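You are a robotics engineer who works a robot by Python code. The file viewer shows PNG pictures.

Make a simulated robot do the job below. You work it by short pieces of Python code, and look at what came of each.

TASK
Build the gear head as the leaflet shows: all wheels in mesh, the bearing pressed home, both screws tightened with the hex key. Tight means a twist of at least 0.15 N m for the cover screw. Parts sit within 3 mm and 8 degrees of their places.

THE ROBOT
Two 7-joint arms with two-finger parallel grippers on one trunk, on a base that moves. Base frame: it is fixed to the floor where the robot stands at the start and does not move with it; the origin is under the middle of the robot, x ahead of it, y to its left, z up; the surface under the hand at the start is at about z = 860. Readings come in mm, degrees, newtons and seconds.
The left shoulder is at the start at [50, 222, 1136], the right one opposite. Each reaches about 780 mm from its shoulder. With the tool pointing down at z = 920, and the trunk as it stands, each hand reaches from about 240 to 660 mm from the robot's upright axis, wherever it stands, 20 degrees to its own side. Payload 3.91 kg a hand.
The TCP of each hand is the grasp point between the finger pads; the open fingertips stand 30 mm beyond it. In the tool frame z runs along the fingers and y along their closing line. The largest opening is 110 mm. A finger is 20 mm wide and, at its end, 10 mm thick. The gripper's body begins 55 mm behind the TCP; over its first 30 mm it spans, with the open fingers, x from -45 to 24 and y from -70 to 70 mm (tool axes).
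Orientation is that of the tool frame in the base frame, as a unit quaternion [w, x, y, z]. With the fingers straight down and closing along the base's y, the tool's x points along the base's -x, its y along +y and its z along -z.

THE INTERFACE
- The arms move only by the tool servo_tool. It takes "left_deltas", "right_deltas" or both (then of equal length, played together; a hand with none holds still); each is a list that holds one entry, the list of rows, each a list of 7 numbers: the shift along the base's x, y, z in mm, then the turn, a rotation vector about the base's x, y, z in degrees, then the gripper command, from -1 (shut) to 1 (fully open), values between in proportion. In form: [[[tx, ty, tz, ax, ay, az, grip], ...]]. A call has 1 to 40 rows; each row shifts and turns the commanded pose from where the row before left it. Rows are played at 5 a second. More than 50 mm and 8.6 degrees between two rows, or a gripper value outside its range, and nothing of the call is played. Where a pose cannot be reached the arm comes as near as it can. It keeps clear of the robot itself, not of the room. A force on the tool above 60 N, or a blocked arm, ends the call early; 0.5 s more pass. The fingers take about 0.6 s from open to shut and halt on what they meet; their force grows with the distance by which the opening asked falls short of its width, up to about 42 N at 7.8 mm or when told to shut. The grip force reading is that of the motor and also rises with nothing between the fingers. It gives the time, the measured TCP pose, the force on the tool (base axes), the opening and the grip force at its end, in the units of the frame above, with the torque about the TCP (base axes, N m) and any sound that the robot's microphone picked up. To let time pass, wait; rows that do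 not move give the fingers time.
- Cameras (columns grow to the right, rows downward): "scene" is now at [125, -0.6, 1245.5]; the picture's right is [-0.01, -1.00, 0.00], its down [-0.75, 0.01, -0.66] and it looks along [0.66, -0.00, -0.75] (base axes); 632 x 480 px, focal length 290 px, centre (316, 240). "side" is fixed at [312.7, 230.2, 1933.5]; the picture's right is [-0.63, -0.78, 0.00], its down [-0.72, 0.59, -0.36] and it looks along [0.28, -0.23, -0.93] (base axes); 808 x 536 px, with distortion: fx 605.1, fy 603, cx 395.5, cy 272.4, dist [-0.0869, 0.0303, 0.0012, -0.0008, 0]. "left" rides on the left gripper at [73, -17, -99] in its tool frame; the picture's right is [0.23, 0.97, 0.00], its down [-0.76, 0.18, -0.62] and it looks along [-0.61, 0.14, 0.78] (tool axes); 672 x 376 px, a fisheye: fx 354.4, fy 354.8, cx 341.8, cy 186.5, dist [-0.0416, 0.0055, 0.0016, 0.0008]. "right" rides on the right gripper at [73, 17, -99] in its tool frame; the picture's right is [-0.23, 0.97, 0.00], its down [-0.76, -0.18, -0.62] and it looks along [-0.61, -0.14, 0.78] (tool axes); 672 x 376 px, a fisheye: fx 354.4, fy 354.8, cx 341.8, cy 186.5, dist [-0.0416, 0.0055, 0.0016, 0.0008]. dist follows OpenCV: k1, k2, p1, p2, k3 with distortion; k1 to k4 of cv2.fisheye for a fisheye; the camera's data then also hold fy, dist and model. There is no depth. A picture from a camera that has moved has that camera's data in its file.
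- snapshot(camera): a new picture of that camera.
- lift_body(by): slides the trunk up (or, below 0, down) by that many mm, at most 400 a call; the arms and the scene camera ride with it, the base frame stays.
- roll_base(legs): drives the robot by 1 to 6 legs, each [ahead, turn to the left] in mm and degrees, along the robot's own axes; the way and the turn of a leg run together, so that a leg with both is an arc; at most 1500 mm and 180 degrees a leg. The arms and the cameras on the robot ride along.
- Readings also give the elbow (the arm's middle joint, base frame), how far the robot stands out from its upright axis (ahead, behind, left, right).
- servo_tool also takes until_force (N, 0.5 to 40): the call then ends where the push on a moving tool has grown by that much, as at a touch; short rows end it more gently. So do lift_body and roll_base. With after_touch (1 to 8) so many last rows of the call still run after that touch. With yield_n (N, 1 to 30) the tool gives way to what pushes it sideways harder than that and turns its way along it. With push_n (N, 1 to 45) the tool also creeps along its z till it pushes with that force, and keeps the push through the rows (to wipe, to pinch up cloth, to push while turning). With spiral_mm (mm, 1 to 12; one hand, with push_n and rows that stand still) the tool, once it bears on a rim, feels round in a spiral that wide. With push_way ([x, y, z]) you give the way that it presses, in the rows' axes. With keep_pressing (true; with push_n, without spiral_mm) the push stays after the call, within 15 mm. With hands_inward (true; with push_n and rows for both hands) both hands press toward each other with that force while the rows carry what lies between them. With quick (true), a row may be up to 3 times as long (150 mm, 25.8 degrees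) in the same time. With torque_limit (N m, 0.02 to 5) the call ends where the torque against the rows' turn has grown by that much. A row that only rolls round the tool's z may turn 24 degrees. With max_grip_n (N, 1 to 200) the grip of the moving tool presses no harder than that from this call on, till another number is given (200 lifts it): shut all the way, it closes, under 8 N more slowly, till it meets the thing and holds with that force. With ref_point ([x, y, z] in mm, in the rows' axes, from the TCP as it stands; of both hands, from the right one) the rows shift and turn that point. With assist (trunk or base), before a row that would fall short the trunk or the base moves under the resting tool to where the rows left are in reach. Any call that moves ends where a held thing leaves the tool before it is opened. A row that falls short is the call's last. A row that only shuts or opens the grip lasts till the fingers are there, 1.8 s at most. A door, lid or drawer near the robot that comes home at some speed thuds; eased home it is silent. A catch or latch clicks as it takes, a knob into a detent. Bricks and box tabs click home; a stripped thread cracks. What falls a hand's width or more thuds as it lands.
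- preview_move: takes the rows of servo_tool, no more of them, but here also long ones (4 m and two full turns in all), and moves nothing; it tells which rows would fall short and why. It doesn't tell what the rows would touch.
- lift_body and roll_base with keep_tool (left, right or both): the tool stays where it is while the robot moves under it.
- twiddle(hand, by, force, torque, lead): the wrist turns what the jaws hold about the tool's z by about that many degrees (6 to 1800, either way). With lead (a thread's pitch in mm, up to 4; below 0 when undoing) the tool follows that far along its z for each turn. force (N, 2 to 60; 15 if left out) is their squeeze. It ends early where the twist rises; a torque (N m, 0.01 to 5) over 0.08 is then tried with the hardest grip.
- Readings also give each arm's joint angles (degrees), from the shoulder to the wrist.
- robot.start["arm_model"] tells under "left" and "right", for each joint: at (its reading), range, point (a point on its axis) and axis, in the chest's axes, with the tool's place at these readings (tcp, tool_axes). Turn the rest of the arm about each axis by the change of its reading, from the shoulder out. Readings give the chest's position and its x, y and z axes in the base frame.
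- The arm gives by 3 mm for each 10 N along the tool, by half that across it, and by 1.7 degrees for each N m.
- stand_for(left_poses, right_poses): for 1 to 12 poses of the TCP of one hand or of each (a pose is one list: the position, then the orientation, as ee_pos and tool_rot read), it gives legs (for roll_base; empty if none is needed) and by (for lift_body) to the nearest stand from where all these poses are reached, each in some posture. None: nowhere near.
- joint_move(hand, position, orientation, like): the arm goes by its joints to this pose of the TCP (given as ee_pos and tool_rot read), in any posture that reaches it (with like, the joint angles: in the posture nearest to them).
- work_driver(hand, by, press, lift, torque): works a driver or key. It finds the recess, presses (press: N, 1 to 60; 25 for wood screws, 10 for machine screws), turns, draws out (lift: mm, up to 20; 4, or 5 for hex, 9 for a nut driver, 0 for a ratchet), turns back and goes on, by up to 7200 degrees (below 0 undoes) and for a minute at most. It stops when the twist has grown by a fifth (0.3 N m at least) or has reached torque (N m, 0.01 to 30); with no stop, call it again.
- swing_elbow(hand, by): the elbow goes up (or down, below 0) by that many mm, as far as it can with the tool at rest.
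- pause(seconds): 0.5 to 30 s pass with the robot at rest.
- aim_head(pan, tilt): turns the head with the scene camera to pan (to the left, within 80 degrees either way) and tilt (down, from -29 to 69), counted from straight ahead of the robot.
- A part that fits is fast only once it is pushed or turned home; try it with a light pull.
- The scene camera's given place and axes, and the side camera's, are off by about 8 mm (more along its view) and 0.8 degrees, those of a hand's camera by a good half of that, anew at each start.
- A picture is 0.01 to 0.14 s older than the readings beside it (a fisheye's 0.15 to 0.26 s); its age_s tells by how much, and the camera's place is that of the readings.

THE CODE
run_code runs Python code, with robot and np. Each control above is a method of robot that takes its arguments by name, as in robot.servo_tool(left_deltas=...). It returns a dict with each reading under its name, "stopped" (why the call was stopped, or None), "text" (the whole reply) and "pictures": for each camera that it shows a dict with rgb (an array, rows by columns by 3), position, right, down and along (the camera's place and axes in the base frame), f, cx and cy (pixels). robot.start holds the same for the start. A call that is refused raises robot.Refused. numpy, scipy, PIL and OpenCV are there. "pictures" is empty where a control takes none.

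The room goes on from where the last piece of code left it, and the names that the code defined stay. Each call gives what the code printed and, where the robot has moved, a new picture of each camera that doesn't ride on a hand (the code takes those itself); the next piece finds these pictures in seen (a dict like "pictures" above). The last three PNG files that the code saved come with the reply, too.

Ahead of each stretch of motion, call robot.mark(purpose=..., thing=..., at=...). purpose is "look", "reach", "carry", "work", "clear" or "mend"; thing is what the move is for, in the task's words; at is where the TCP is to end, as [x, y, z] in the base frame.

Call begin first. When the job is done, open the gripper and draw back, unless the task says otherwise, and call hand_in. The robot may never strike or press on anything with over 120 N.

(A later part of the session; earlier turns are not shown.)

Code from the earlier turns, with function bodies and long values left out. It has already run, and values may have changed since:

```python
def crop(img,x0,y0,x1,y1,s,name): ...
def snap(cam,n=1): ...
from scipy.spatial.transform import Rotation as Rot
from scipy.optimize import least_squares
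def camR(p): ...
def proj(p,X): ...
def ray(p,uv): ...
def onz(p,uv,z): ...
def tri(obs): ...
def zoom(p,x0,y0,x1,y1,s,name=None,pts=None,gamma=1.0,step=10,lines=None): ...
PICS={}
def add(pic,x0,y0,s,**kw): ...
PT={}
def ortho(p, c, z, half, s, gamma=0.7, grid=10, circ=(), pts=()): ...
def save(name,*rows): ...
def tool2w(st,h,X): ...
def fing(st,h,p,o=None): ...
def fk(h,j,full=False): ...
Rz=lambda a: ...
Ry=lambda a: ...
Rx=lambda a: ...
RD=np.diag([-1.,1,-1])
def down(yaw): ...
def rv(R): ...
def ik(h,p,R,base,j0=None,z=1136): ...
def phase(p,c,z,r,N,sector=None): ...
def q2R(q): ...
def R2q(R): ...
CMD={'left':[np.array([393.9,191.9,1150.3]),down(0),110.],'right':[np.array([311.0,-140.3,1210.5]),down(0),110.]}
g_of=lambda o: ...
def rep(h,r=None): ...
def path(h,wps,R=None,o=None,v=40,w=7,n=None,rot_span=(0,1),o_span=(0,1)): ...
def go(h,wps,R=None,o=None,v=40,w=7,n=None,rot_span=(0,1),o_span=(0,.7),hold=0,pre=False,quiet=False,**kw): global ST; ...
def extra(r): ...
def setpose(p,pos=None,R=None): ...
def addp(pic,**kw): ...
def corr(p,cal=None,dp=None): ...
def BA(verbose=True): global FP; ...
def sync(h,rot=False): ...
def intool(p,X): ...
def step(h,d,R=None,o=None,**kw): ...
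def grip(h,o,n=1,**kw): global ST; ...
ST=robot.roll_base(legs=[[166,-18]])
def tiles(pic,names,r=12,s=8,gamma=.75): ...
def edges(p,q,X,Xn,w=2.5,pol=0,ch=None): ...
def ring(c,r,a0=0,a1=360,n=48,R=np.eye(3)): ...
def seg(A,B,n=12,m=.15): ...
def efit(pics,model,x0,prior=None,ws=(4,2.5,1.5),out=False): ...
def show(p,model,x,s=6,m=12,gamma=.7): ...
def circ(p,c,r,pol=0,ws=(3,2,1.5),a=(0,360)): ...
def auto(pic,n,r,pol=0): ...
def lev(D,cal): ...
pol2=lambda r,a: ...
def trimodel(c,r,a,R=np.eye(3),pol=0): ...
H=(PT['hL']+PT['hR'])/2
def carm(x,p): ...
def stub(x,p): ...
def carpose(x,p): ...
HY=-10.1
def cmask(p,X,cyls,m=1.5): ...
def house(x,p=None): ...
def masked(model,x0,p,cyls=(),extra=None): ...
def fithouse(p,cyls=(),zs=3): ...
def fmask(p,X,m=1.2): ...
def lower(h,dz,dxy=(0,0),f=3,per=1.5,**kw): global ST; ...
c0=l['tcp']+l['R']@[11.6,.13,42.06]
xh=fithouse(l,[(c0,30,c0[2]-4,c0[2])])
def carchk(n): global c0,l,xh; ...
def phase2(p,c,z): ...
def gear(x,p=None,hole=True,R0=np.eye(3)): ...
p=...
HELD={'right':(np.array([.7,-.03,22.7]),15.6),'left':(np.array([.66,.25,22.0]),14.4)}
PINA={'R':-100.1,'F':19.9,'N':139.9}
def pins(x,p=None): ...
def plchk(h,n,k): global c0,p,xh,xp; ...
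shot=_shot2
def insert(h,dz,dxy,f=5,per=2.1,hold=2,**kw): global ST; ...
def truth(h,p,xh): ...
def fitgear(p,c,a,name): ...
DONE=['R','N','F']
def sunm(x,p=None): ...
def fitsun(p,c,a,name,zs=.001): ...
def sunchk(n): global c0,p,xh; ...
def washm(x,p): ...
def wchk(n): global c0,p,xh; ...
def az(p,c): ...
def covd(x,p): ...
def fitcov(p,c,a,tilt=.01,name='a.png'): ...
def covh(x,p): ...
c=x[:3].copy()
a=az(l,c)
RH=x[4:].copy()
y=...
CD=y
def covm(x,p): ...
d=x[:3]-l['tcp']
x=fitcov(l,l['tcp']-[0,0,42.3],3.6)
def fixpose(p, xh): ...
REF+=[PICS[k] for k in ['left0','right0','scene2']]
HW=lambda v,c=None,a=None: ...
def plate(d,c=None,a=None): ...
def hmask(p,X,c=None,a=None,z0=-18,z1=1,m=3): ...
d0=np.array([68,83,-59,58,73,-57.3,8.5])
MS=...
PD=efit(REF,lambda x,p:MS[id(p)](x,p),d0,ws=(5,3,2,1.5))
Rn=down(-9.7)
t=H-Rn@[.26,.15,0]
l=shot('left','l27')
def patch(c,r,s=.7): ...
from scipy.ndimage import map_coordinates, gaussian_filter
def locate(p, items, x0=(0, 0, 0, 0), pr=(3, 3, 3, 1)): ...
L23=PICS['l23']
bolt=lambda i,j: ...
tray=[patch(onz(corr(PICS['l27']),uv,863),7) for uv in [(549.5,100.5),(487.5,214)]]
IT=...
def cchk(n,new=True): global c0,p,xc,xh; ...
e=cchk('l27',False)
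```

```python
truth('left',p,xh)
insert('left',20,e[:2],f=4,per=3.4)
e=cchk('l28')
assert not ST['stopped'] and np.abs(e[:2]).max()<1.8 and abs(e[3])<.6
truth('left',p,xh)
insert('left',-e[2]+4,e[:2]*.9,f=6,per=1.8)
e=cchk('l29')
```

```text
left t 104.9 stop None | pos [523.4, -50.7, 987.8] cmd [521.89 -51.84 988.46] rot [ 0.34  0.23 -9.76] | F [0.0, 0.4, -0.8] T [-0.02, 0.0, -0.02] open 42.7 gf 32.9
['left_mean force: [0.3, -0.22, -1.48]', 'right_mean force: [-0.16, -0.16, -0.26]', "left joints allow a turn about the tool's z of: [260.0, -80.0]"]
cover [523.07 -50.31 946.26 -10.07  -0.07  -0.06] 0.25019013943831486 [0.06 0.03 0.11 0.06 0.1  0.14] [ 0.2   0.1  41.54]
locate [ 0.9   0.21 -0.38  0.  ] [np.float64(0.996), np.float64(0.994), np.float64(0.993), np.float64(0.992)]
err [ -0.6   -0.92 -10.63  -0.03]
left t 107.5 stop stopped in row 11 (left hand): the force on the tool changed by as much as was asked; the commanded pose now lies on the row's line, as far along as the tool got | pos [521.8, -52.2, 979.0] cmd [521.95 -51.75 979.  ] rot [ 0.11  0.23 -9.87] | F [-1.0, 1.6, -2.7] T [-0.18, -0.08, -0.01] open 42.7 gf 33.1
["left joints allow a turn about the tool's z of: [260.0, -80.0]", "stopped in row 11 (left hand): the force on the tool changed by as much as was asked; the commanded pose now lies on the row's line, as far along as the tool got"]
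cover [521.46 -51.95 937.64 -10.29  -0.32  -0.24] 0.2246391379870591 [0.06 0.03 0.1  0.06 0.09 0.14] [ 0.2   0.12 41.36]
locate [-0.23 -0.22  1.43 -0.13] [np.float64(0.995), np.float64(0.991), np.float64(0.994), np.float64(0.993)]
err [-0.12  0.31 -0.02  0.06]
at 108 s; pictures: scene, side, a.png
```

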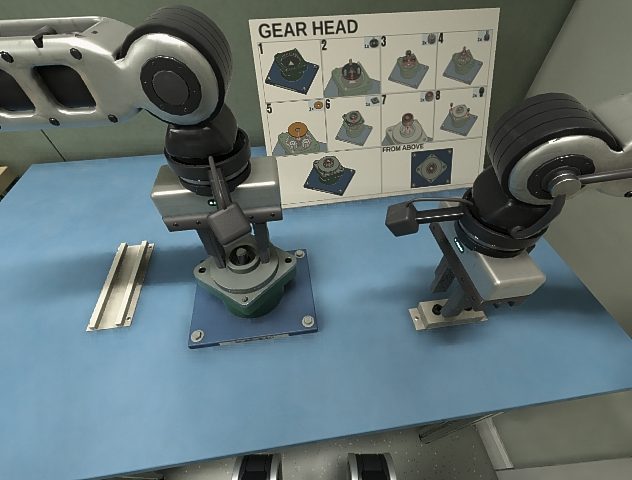

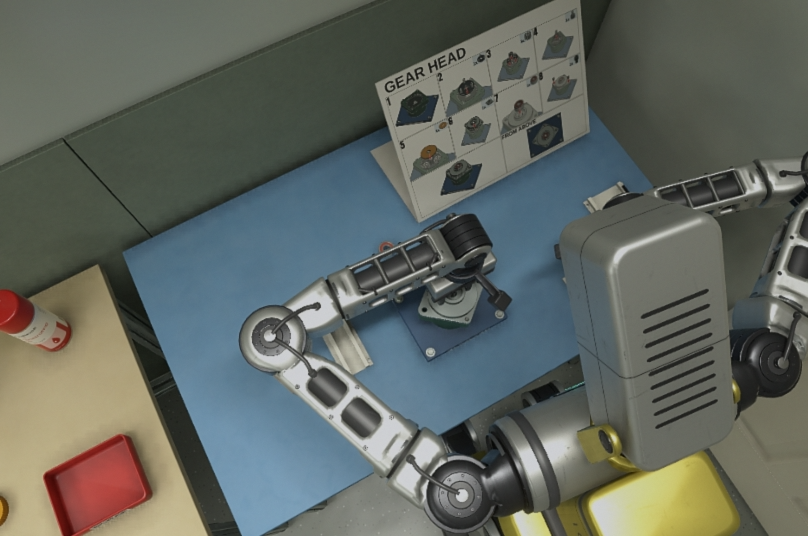

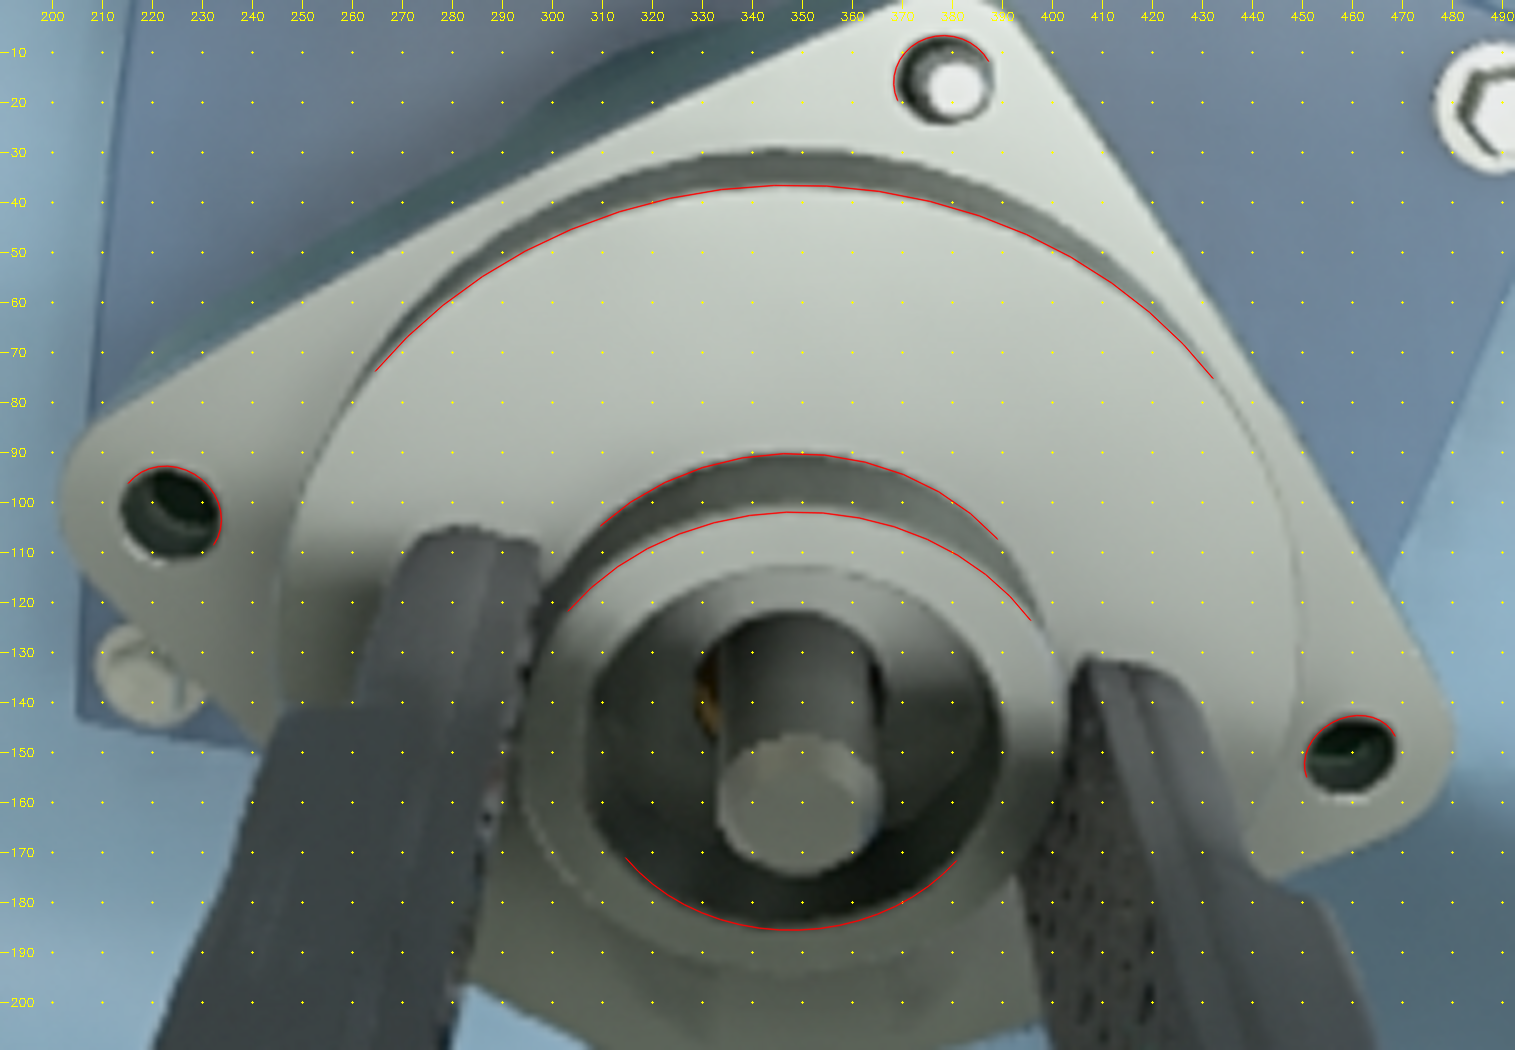

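```python
truth('left',p,xh); fixpose(PICS['l29'],xh)
robot.mark(purpose='clear',thing='cover',at=[522,-52,1020])
grip('left',54,1)
l=shot('left','l30')
robot.mark(purpose='reach',thing='bearing',at=[682.7,-34.2,901])
go('left',[[522,-52,1035],[682.7,-34.2,1020],[682.7,-34.2,916]],down(-10),44,v=40,o_span=(.4,.7),hold=3)
l=shot('left','l31')
def brm(x,p):
    a=az(p,np.array(x[:3])); c=np.array(x[:3])
    return [ring(c,x[3],a+100,a+260,24),ring(c-[0,0,x[4]],x[3],a-70,a+70,24),ring(c,x[5],n=40)+(1,(1,-.5,-.5)),ring(c,x[6],n=30)+(-1,(1,-.5,-.5)),ring(c,x[7],n=30)]
x=efit([l],brm,[*PT['brg'],15,15.5,12.8,8,6.3],prior=[3,3,.001,1,2,1,1,1],ws=(5,3,2,1.5)); print(x,efit.rms,intool(l,x[:3])); XB=x
save('a.png',[show(l,brm,x,8,25),show(PICS['l2'],brm,[*PT['brg'],*x[3:]],8,10),show(PICS['l23'],brm,[*PT['brg'],*x[3:]],8,10)])
```

```text
left t 108.2 stop None | pos [522.1, -52.6, 979.3] cmd [522.03 -51.98 977.57] rot [ 0.57  0.23 -9.76] | F [-0.3, -0.5, 0.7] T [0.04, 0.02, 0.0] open 54.2 gf 0.0
['left_mean force: [-0.06, 0.45, -0.96]', 'right_mean force: [-0.03, -0.09, 0.37]', "left joints allow a turn about the tool's z of: [260.0, -80.0]"]
left t 111.0 stop None | pos [681.4, -35.9, 916.7] cmd [682.7 -34.2 916. ] rot [ 0.46  0.23 -9.76] | F [-0.1, -0.4, 0.1] T [0.02, -0.02, 0.01] open 43.3 gf 0.0
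[682.92 -34.89 875.28  15.96  15.02  12.56   8.93   6.49] 0.1678967911249702 [-1.52  0.93 41.43]
at 111 s; pictures: scene, side, a.png
```

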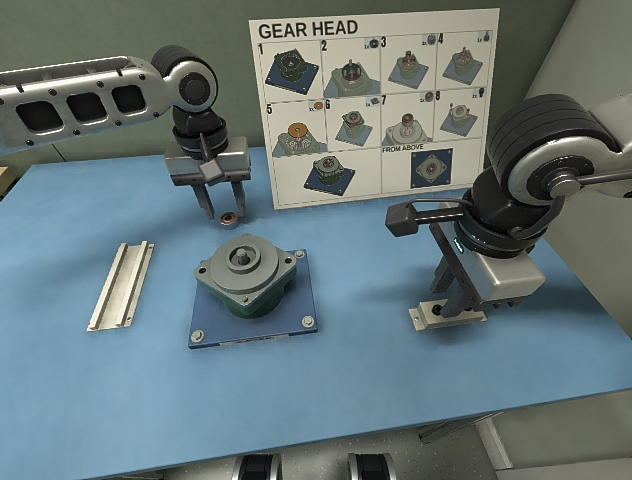

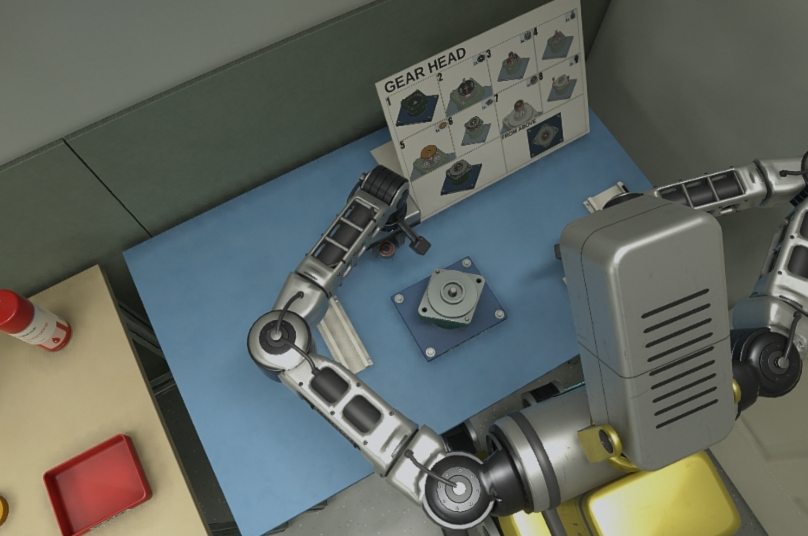

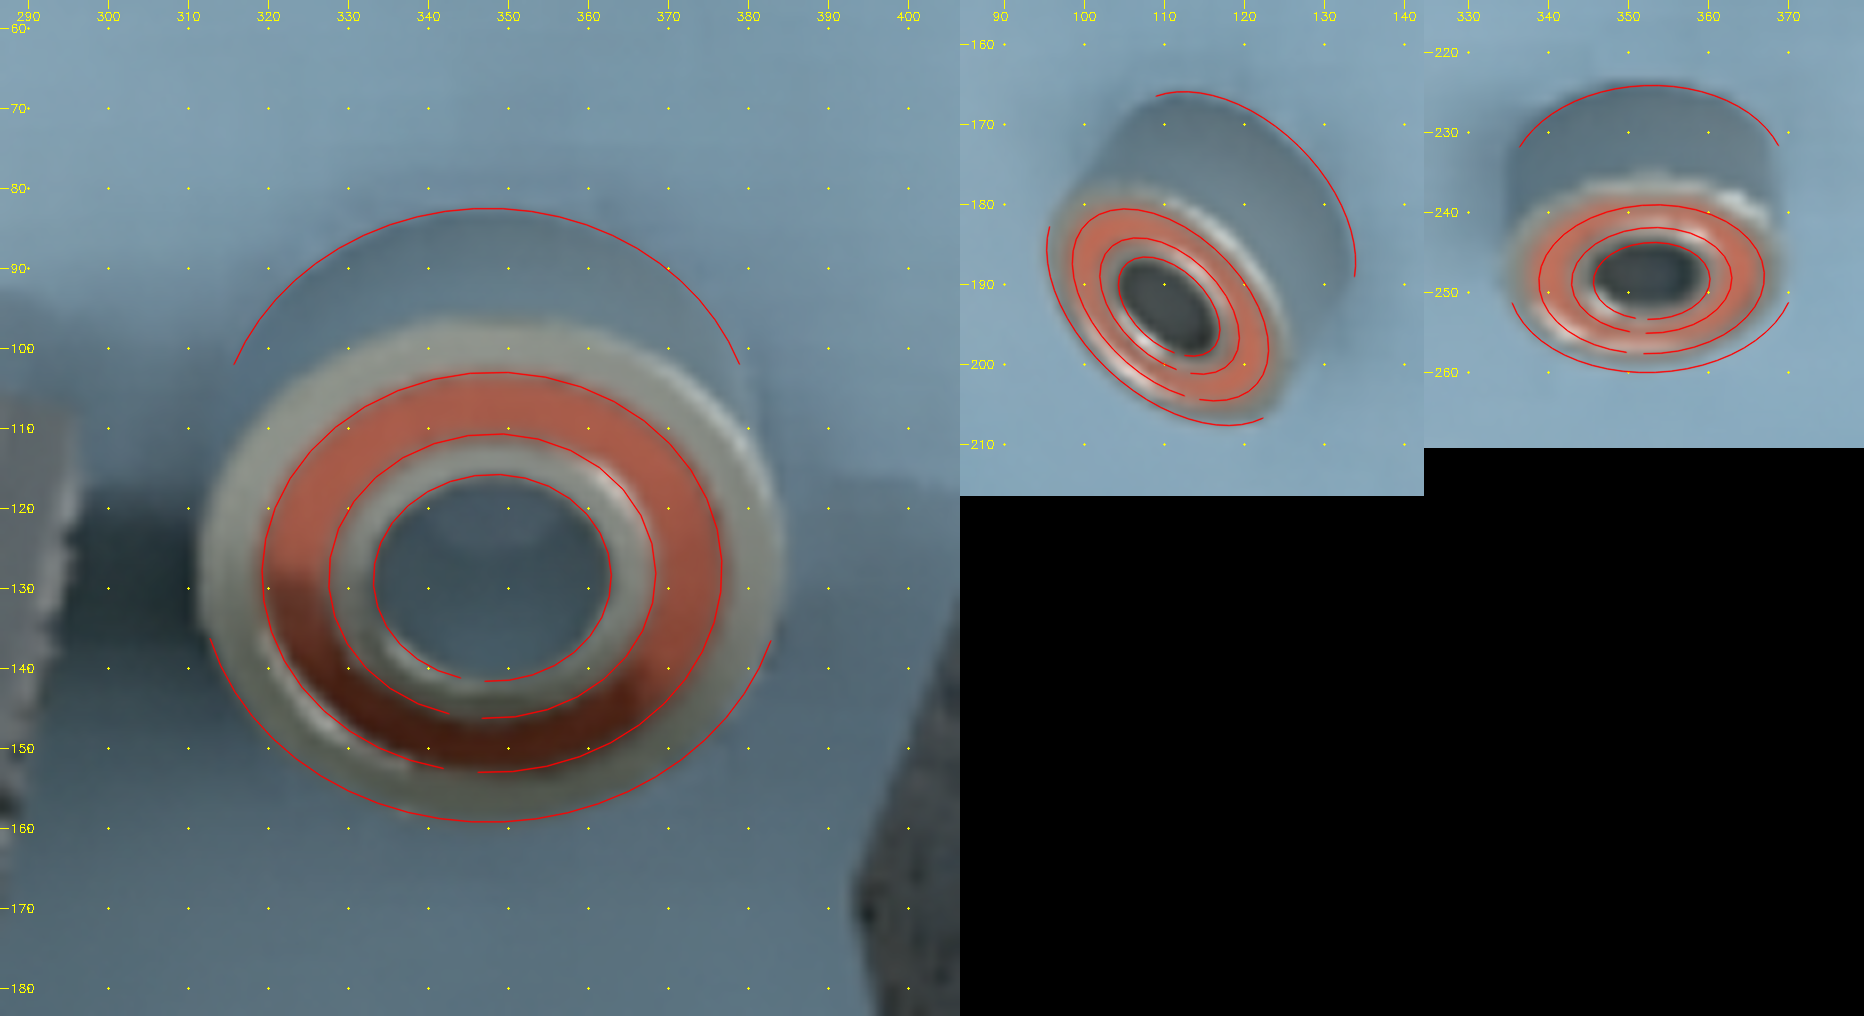

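```python
d=XB[:3]-l['tcp']
step('left',[d[0]-.3,d[1],-16.4],v=10,hold=1)
grip('left',0,2,max_grip_n=200)
l=shot('left','l32')
def fitbrg(p,c,zs=1,name='b.png',sel=(0,2,3,4)):
    x0=[*c,*XB[3:]]; m=masked(lambda x,p:[brm(x,p)[i] for i in sel],x0,p)
    x=efit([p],m,x0,prior=[3,3,zs]+[.001]*5,ws=(4,2.5,1.5)); print('brg',x[:3],efit.rms,intool(p,x[:3])); save(name,show(p,m,x,7,35)); return x
x=fitbrg(l,[*l['tcp'][:2],875.3]); it=intool(l,x[:3]); HELD['left']=(it,0)
assert 29<ST['left_opening']<33 and it[2]<27
robot.mark(purpose='carry',thing='bearing',at=[521.6,-51.5,987])
Rn=down(-10); t=H-Rn@[it[0],it[1],0]
go('left',[[683.5,-33.5,1035],[t[0],t[1],1042],[t[0],t[1],1011]],Rn,v=38,hold=3)
l=shot('left','l33'); xc=fitcov(l,H+[0,0,5.5],HY); x=fitbrg(l,l['tcp']+l['R']@it,name='c.png')
```

```text
left t 111.9 stop None | pos [683.0, -33.4, 900.5] cmd [683.92 -33.19 899.6 ] rot [ 0.46  0.23 -9.87] | F [0.3, -1.0, 0.0] T [0.01, 0.0, 0.01] open 43.3 gf 0.0
left t 112.7 stop None | pos [684.1, -32.7, 900.4] cmd [683.92 -33.19 899.6 ] rot [  0.46   0.23 -10.21] | F [0.8, -0.7, 0.9] T [-0.04, 0.02, 0.01] open 30.3 gf 42.2
['left_mean force: [-0.02, -0.01, -0.14]', 'right_mean force: [0.11, 0.19, 0.18]', "left joints allow a turn about the tool's z of: [230.0, -110.0]"]
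brg [685.21 -32.49 874.37] 0.20439618359356324 [-1.17  0.2  26.03]
left t 115.8 stop None | pos [522.1, -51.4, 1012.6] cmd [ 520.33  -51.38 1011.  ] rot [  0.46   0.23 -10.21] | F [-0.2, -1.2, -0.6] T [-0.01, 0.04, 0.0] open 30.3 gf 41.8
cover [522.13 -51.96 937.7  -10.08  -0.    -0.  ] 0.17365774382739368 [0.05 0.04 0.15 0.05 0.01 0.01] [-0.48 -1.12 74.89]
brg [523.39 -51.16 986.34] 0.21515296785134577 [-1.35  0.27 26.26]
at 116 s; pictures: scene, side, b.png, a.png, c.png
```

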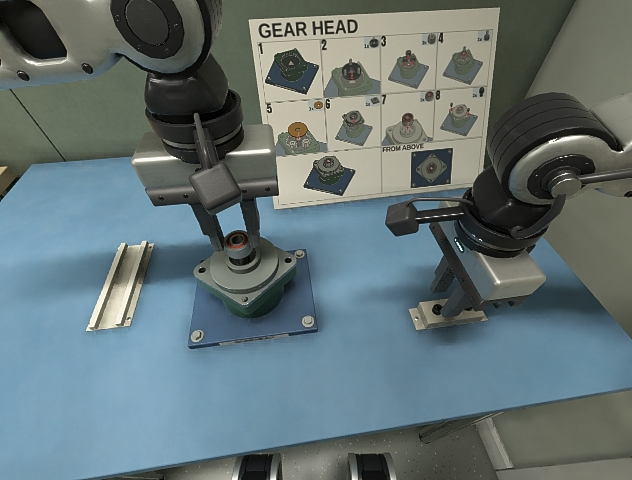

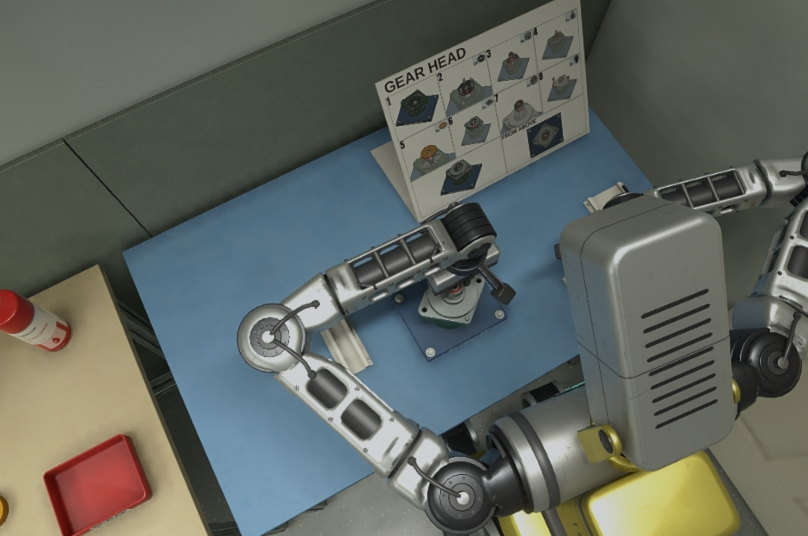

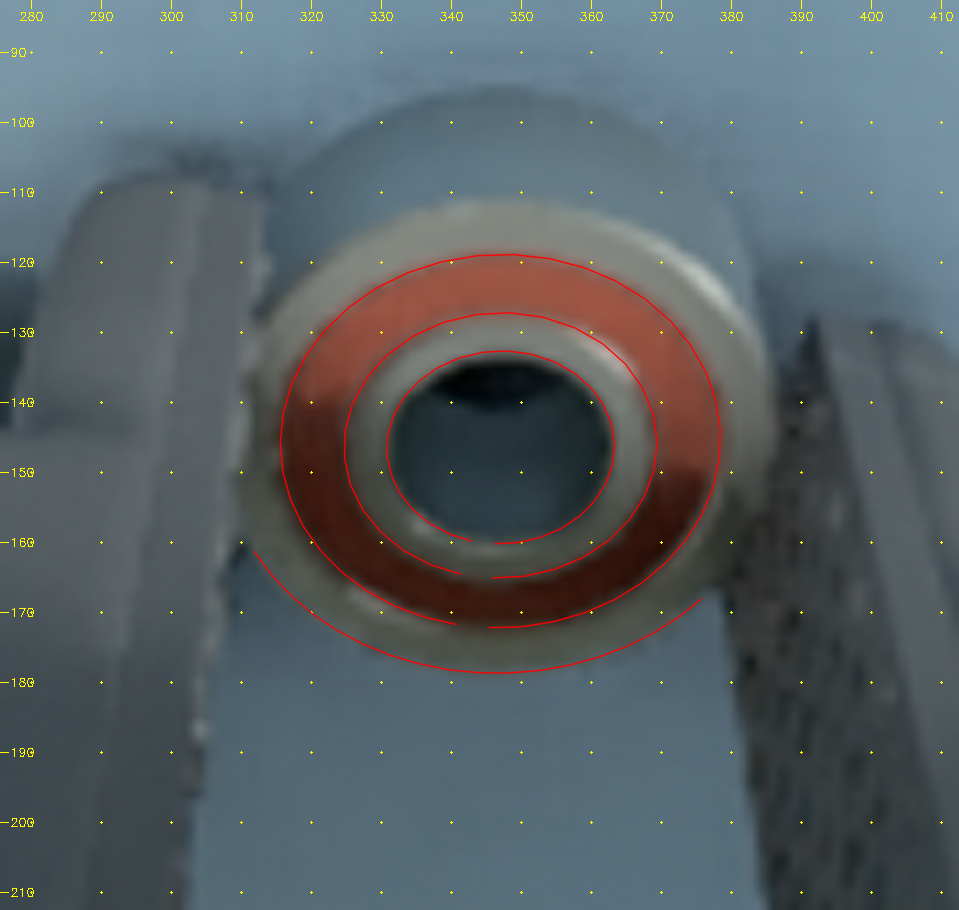

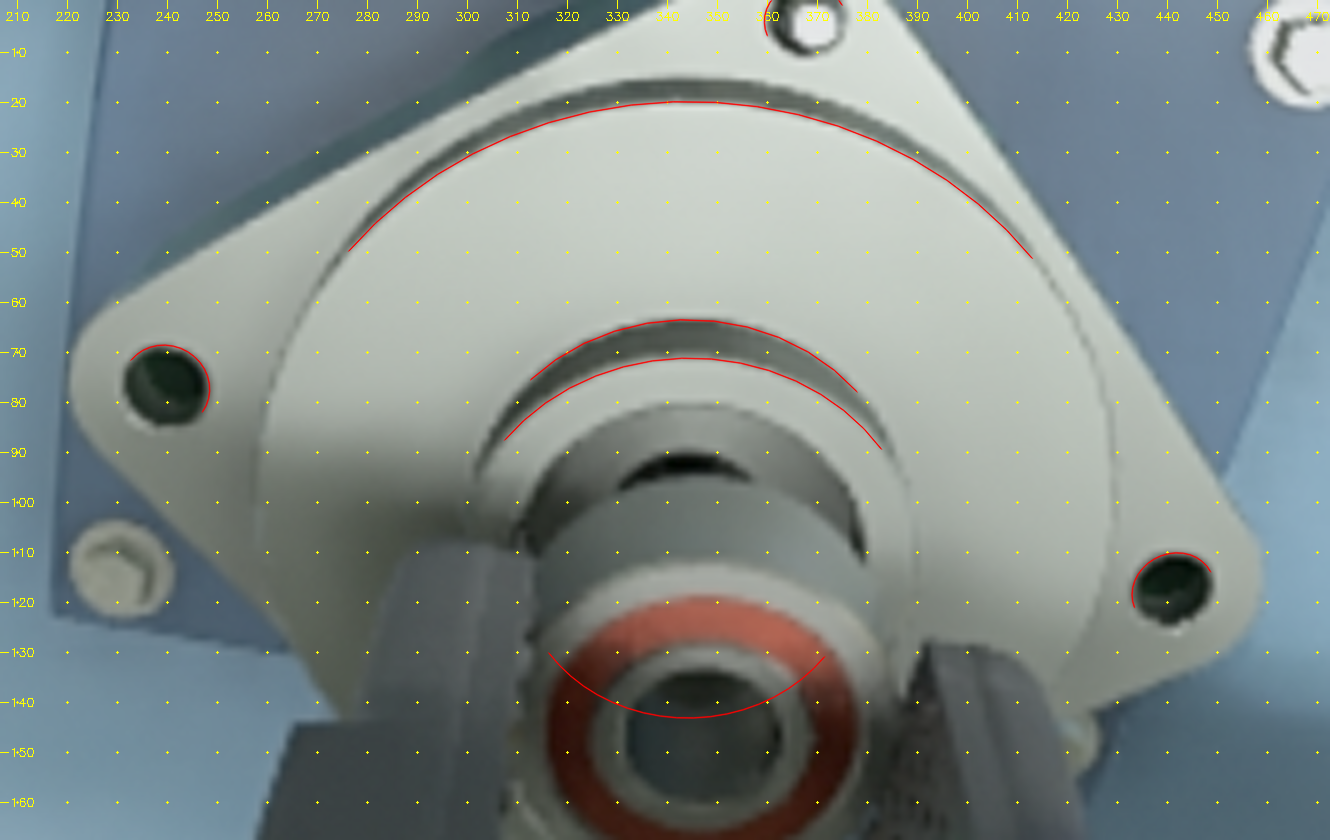

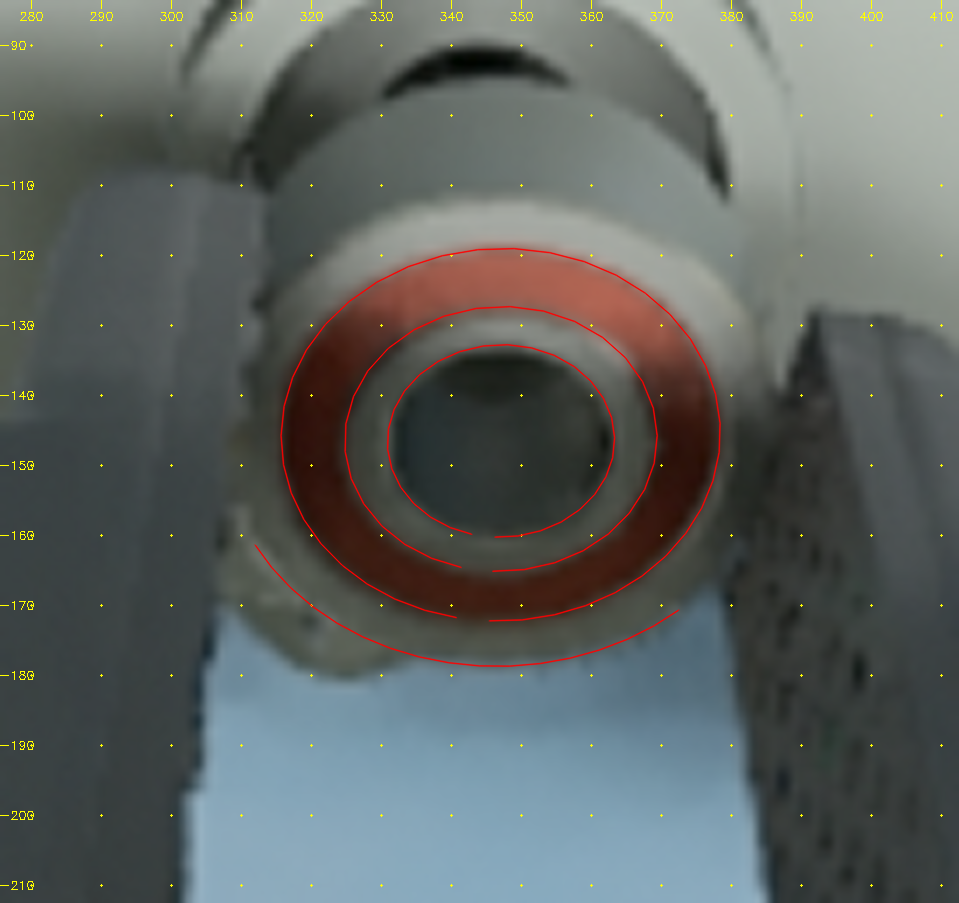

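```python
HELD['left']=(np.array([-.9,.15,25.6]),0)
_covm=covm
def bchk(n,new=True):
    global p,xc,xh,covm
    p=shot('left',n) if new else PICS[n]
    covm=lambda x,p:[c for i,c in enumerate(_covm(x,p)) if i!=5]
    xc=fitcov(p,H+[0,0,6],HY); covm=_covm
    xb=fitbrg(p,p['tcp']+p['R']@HELD['left'][0],name='c.png')
    b=p['tcp']+p['R']@(HELD['left'][0]+[0,0,15]); e=xc[:3]+[0,0,11.3]-b; print('err to seat floor',e)
    xh=np.array([*(xc[:3]-[0,0,5.5]),xc[3]]); return e
e=bchk('l33',False); truth('left',p,xh)
insert('left',-e[2]-11.8,e[:2],f=4,per=2.2)
e=bchk('l34')
```

```text
cover [522.12 -51.96 937.75 -10.08  -0.    -0.  ] 0.15332436288317797 [0.05 0.04 0.16 0.05 0.01 0.01] [-0.47 -1.11 74.85]
brg [523.33 -51.15 986.42] 0.19909947036952386 [-1.29  0.26 26.18]
err to seat floor [ -0.76  -0.88 -22.95]
left t 117.8 stop None | pos [519.2, -52.1, 999.0] cmd [520.74 -51.71 999.61] rot [  0.46   0.23 -10.21] | F [-0.1, 0.1, 0.0] T [0.01, -0.03, 0.0] open 30.3 gf 41.8
['left_mean force: [-0.04, 0.03, -1.05]', 'right_mean force: [0.3, -0.17, 0.3]', "left joints allow a turn about the tool's z of: [260.0, -80.0]"]
cover [520.56 -51.76 936.16 -10.11  -0.    -0.  ] 0.19833065282091691 [0.05 0.04 0.14 0.06 0.01 0.01] [-1.57  0.1  62.84]
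brg [520.71 -51.91 972.33] 0.1931588013189318 [-1.58  0.25 26.67]
err to seat floor [  0.58   0.02 -10.94]
at 118 s; pictures: scene, side, a.png, c.png
```

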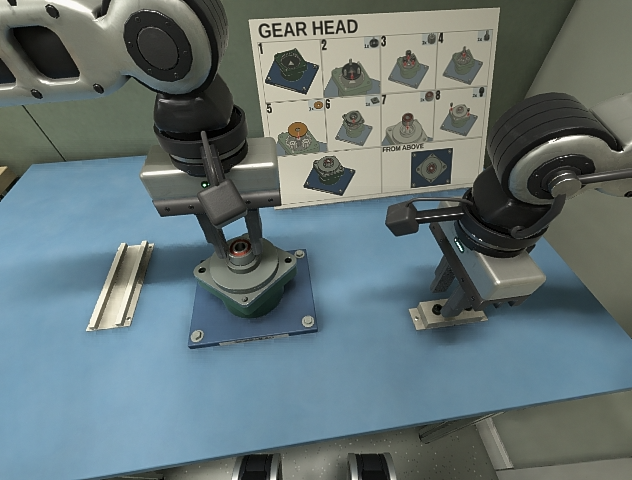

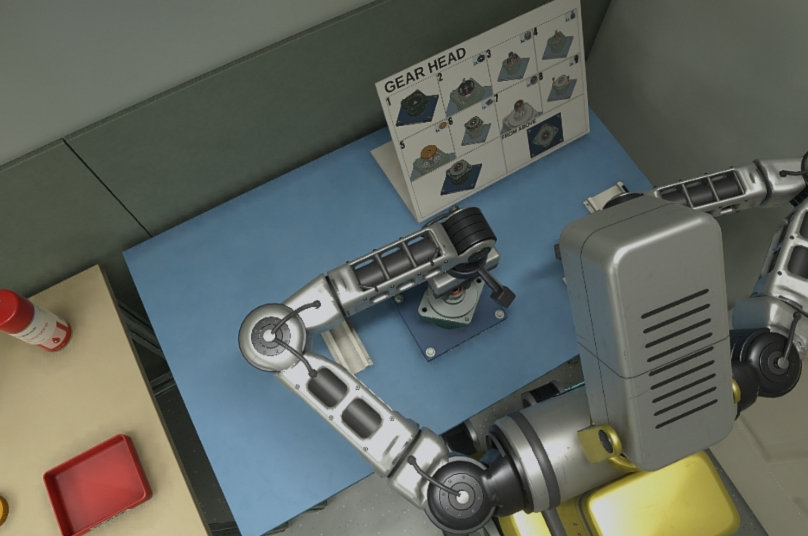

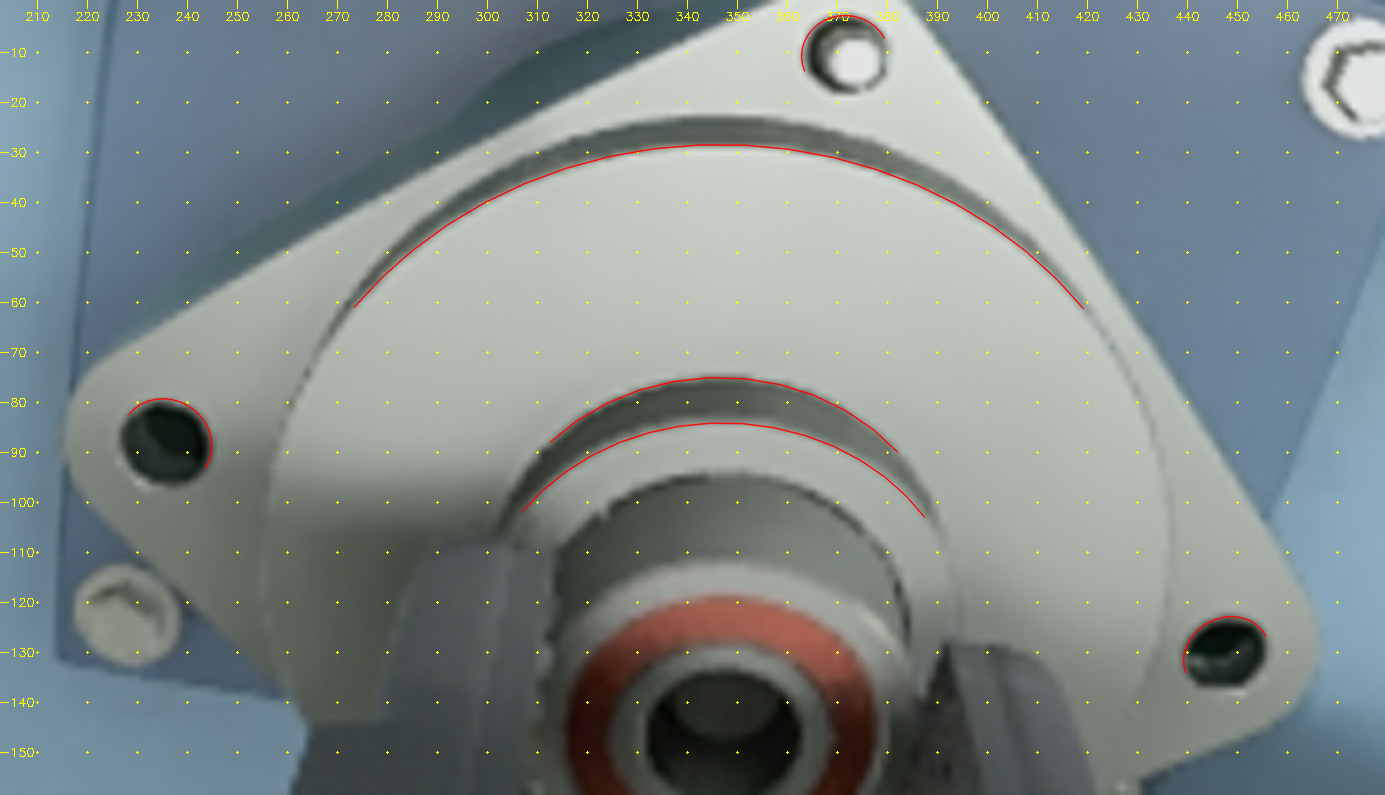

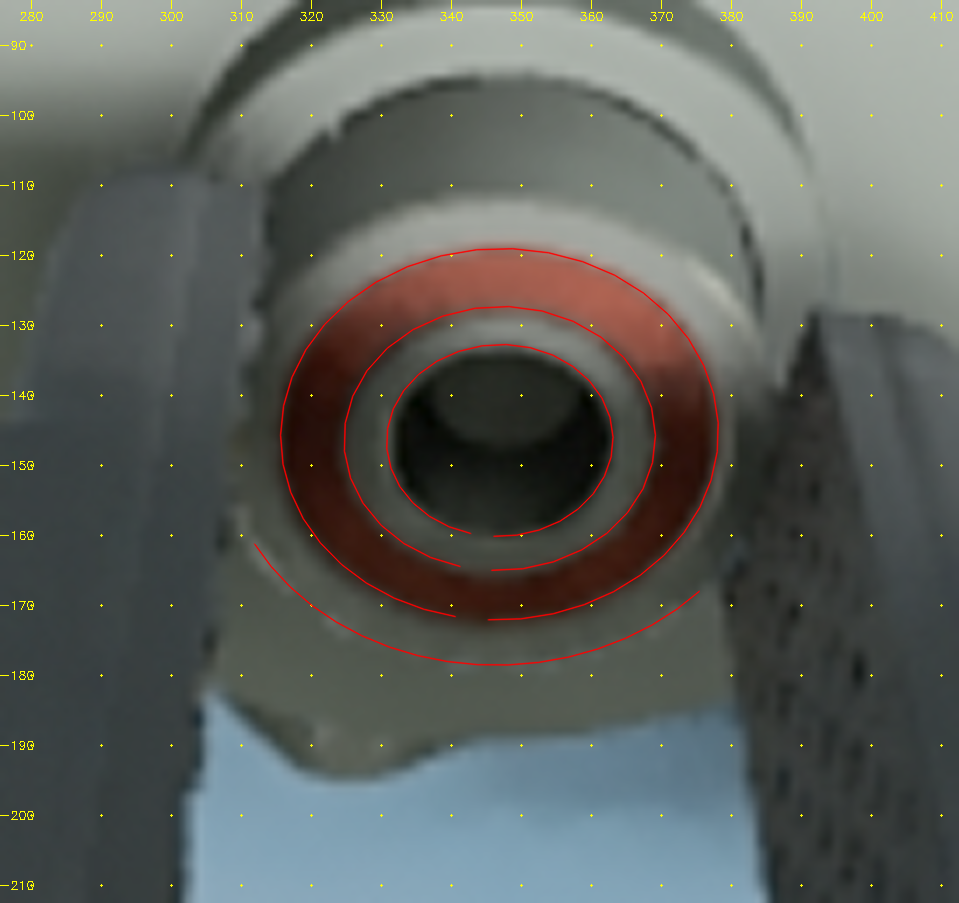

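```python
truth('left',p,xh)
insert('left',13,[.25,0],f=8,per=1.5)
e=bchk('l35')
```

```text
left t 119.7 stop stopped in row 7 (left hand): the force on the tool changed by as much as was asked; the commanded pose now lies on the row's line, as far along as the tool got | pos [519.4, -51.1, 998.6] cmd [520.41 -51.72 998.6 ] rot [  0.46   0.23 -10.21] | F [-0.1, 0.7, 1.2] T [-0.04, -0.03, 0.0] open 30.3 gf 42.1
["left joints allow a turn about the tool's z of: [260.0, -80.0]", "stopped in row 7 (left hand): the force on the tool changed by as much as was asked; the commanded pose now lies on the row's line, as far along as the tool got"]
cover [520.66 -50.76 936.48 -10.14  -0.    -0.  ] 0.22344493192659948 [0.05 0.04 0.13 0.06 0.01 0.01] [-1.47  0.09 62.12]
brg [521.02 -50.86 971.79] 0.23539573489653806 [-1.68  0.32 26.81]
err to seat floor [  0.48   0.01 -10.22]
at 120 s; pictures: scene, side, a.png, c.png
```

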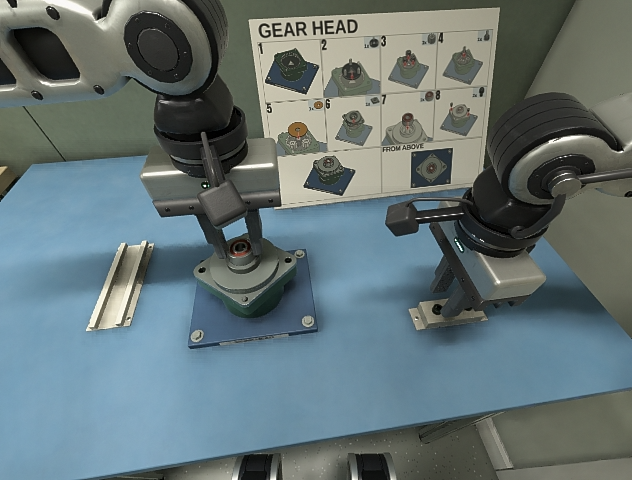

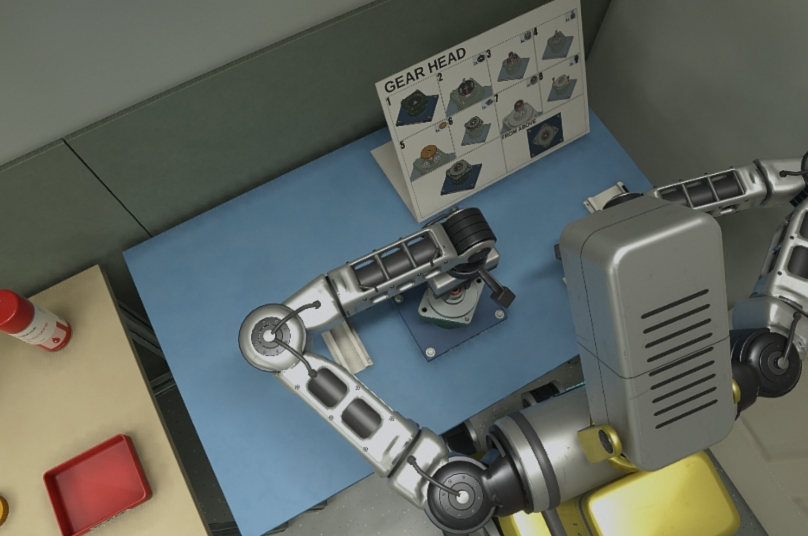

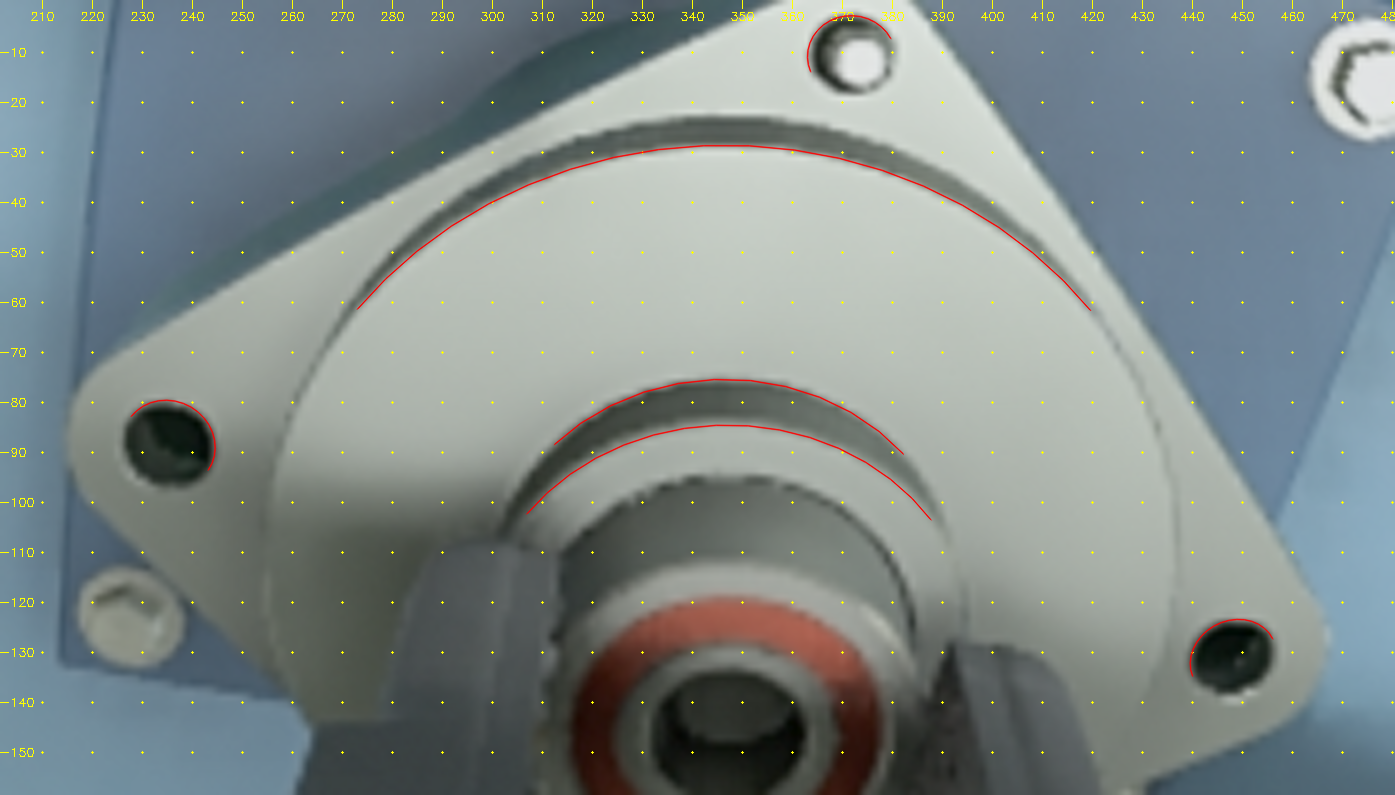

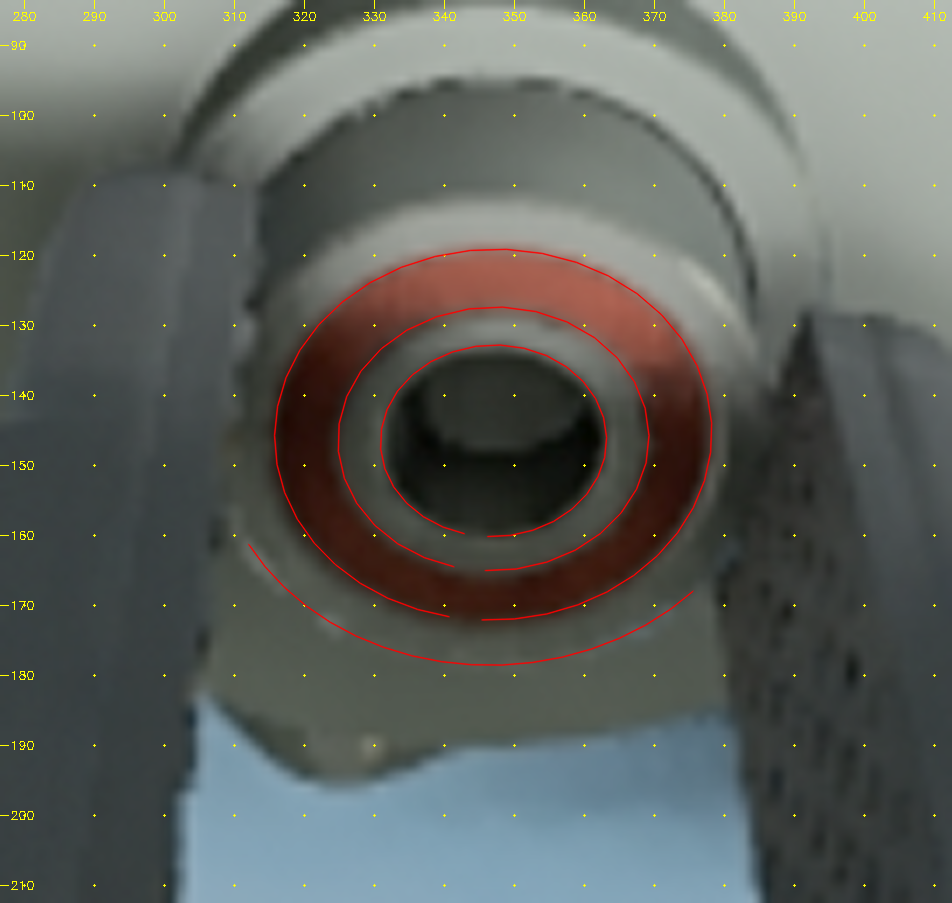

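```python
truth('left',p,xh)
robot.mark(purpose='work',thing='bearing',at=[520.4,-51.7,988])
ST=robot.servo_tool(left_deltas=[[[0,0,0,0,0,0,-1]]*8],push_n=40,spiral_mm=1.5); rep('left'); print(extra(ST))
e=bchk('l36')
```

```text
left t 124.7 stop stopped in row 8 (left hand): it sank and bears again, or is held from two sides; the commanded pose is now the measured one | pos [520.8, -50.2, 988.1] cmd [520.26 -51.72 998.04] rot [  0.11  -0.11 -10.1 ] | F [-2.9, 1.8, -0.1] T [-0.04, 0.13, 0.01] open 30.3 gf 42.4
['left_mean force: [-0.3, 0.35, 9.11]', 'right_mean force: [-0.01, -0.04, 0.07]', "left joints allow a turn about the tool's z of: [260.0, -80.0]", 'the left tool went since the first touch: [0.9, 1.0, -10.7]', 'heard: snap', 'stopped in row 8 (left hand): it sank and bears again, or is held from two sides; the commanded pose is now the measured one']
cover [521.85 -50.19 936.43 -10.25  -0.    -0.  ] 0.20530399836496066 [0.05 0.04 0.14 0.05 0.01 0.01] [-0.93  0.08 51.67]
brg [521.61 -50.21 963.79] 0.21365045430482782 [-0.75  0.08 24.31]
err to seat floor [ 0.05 -0.05  0.23]
at 125 s; pictures: scene, side, a.png, c.png
```

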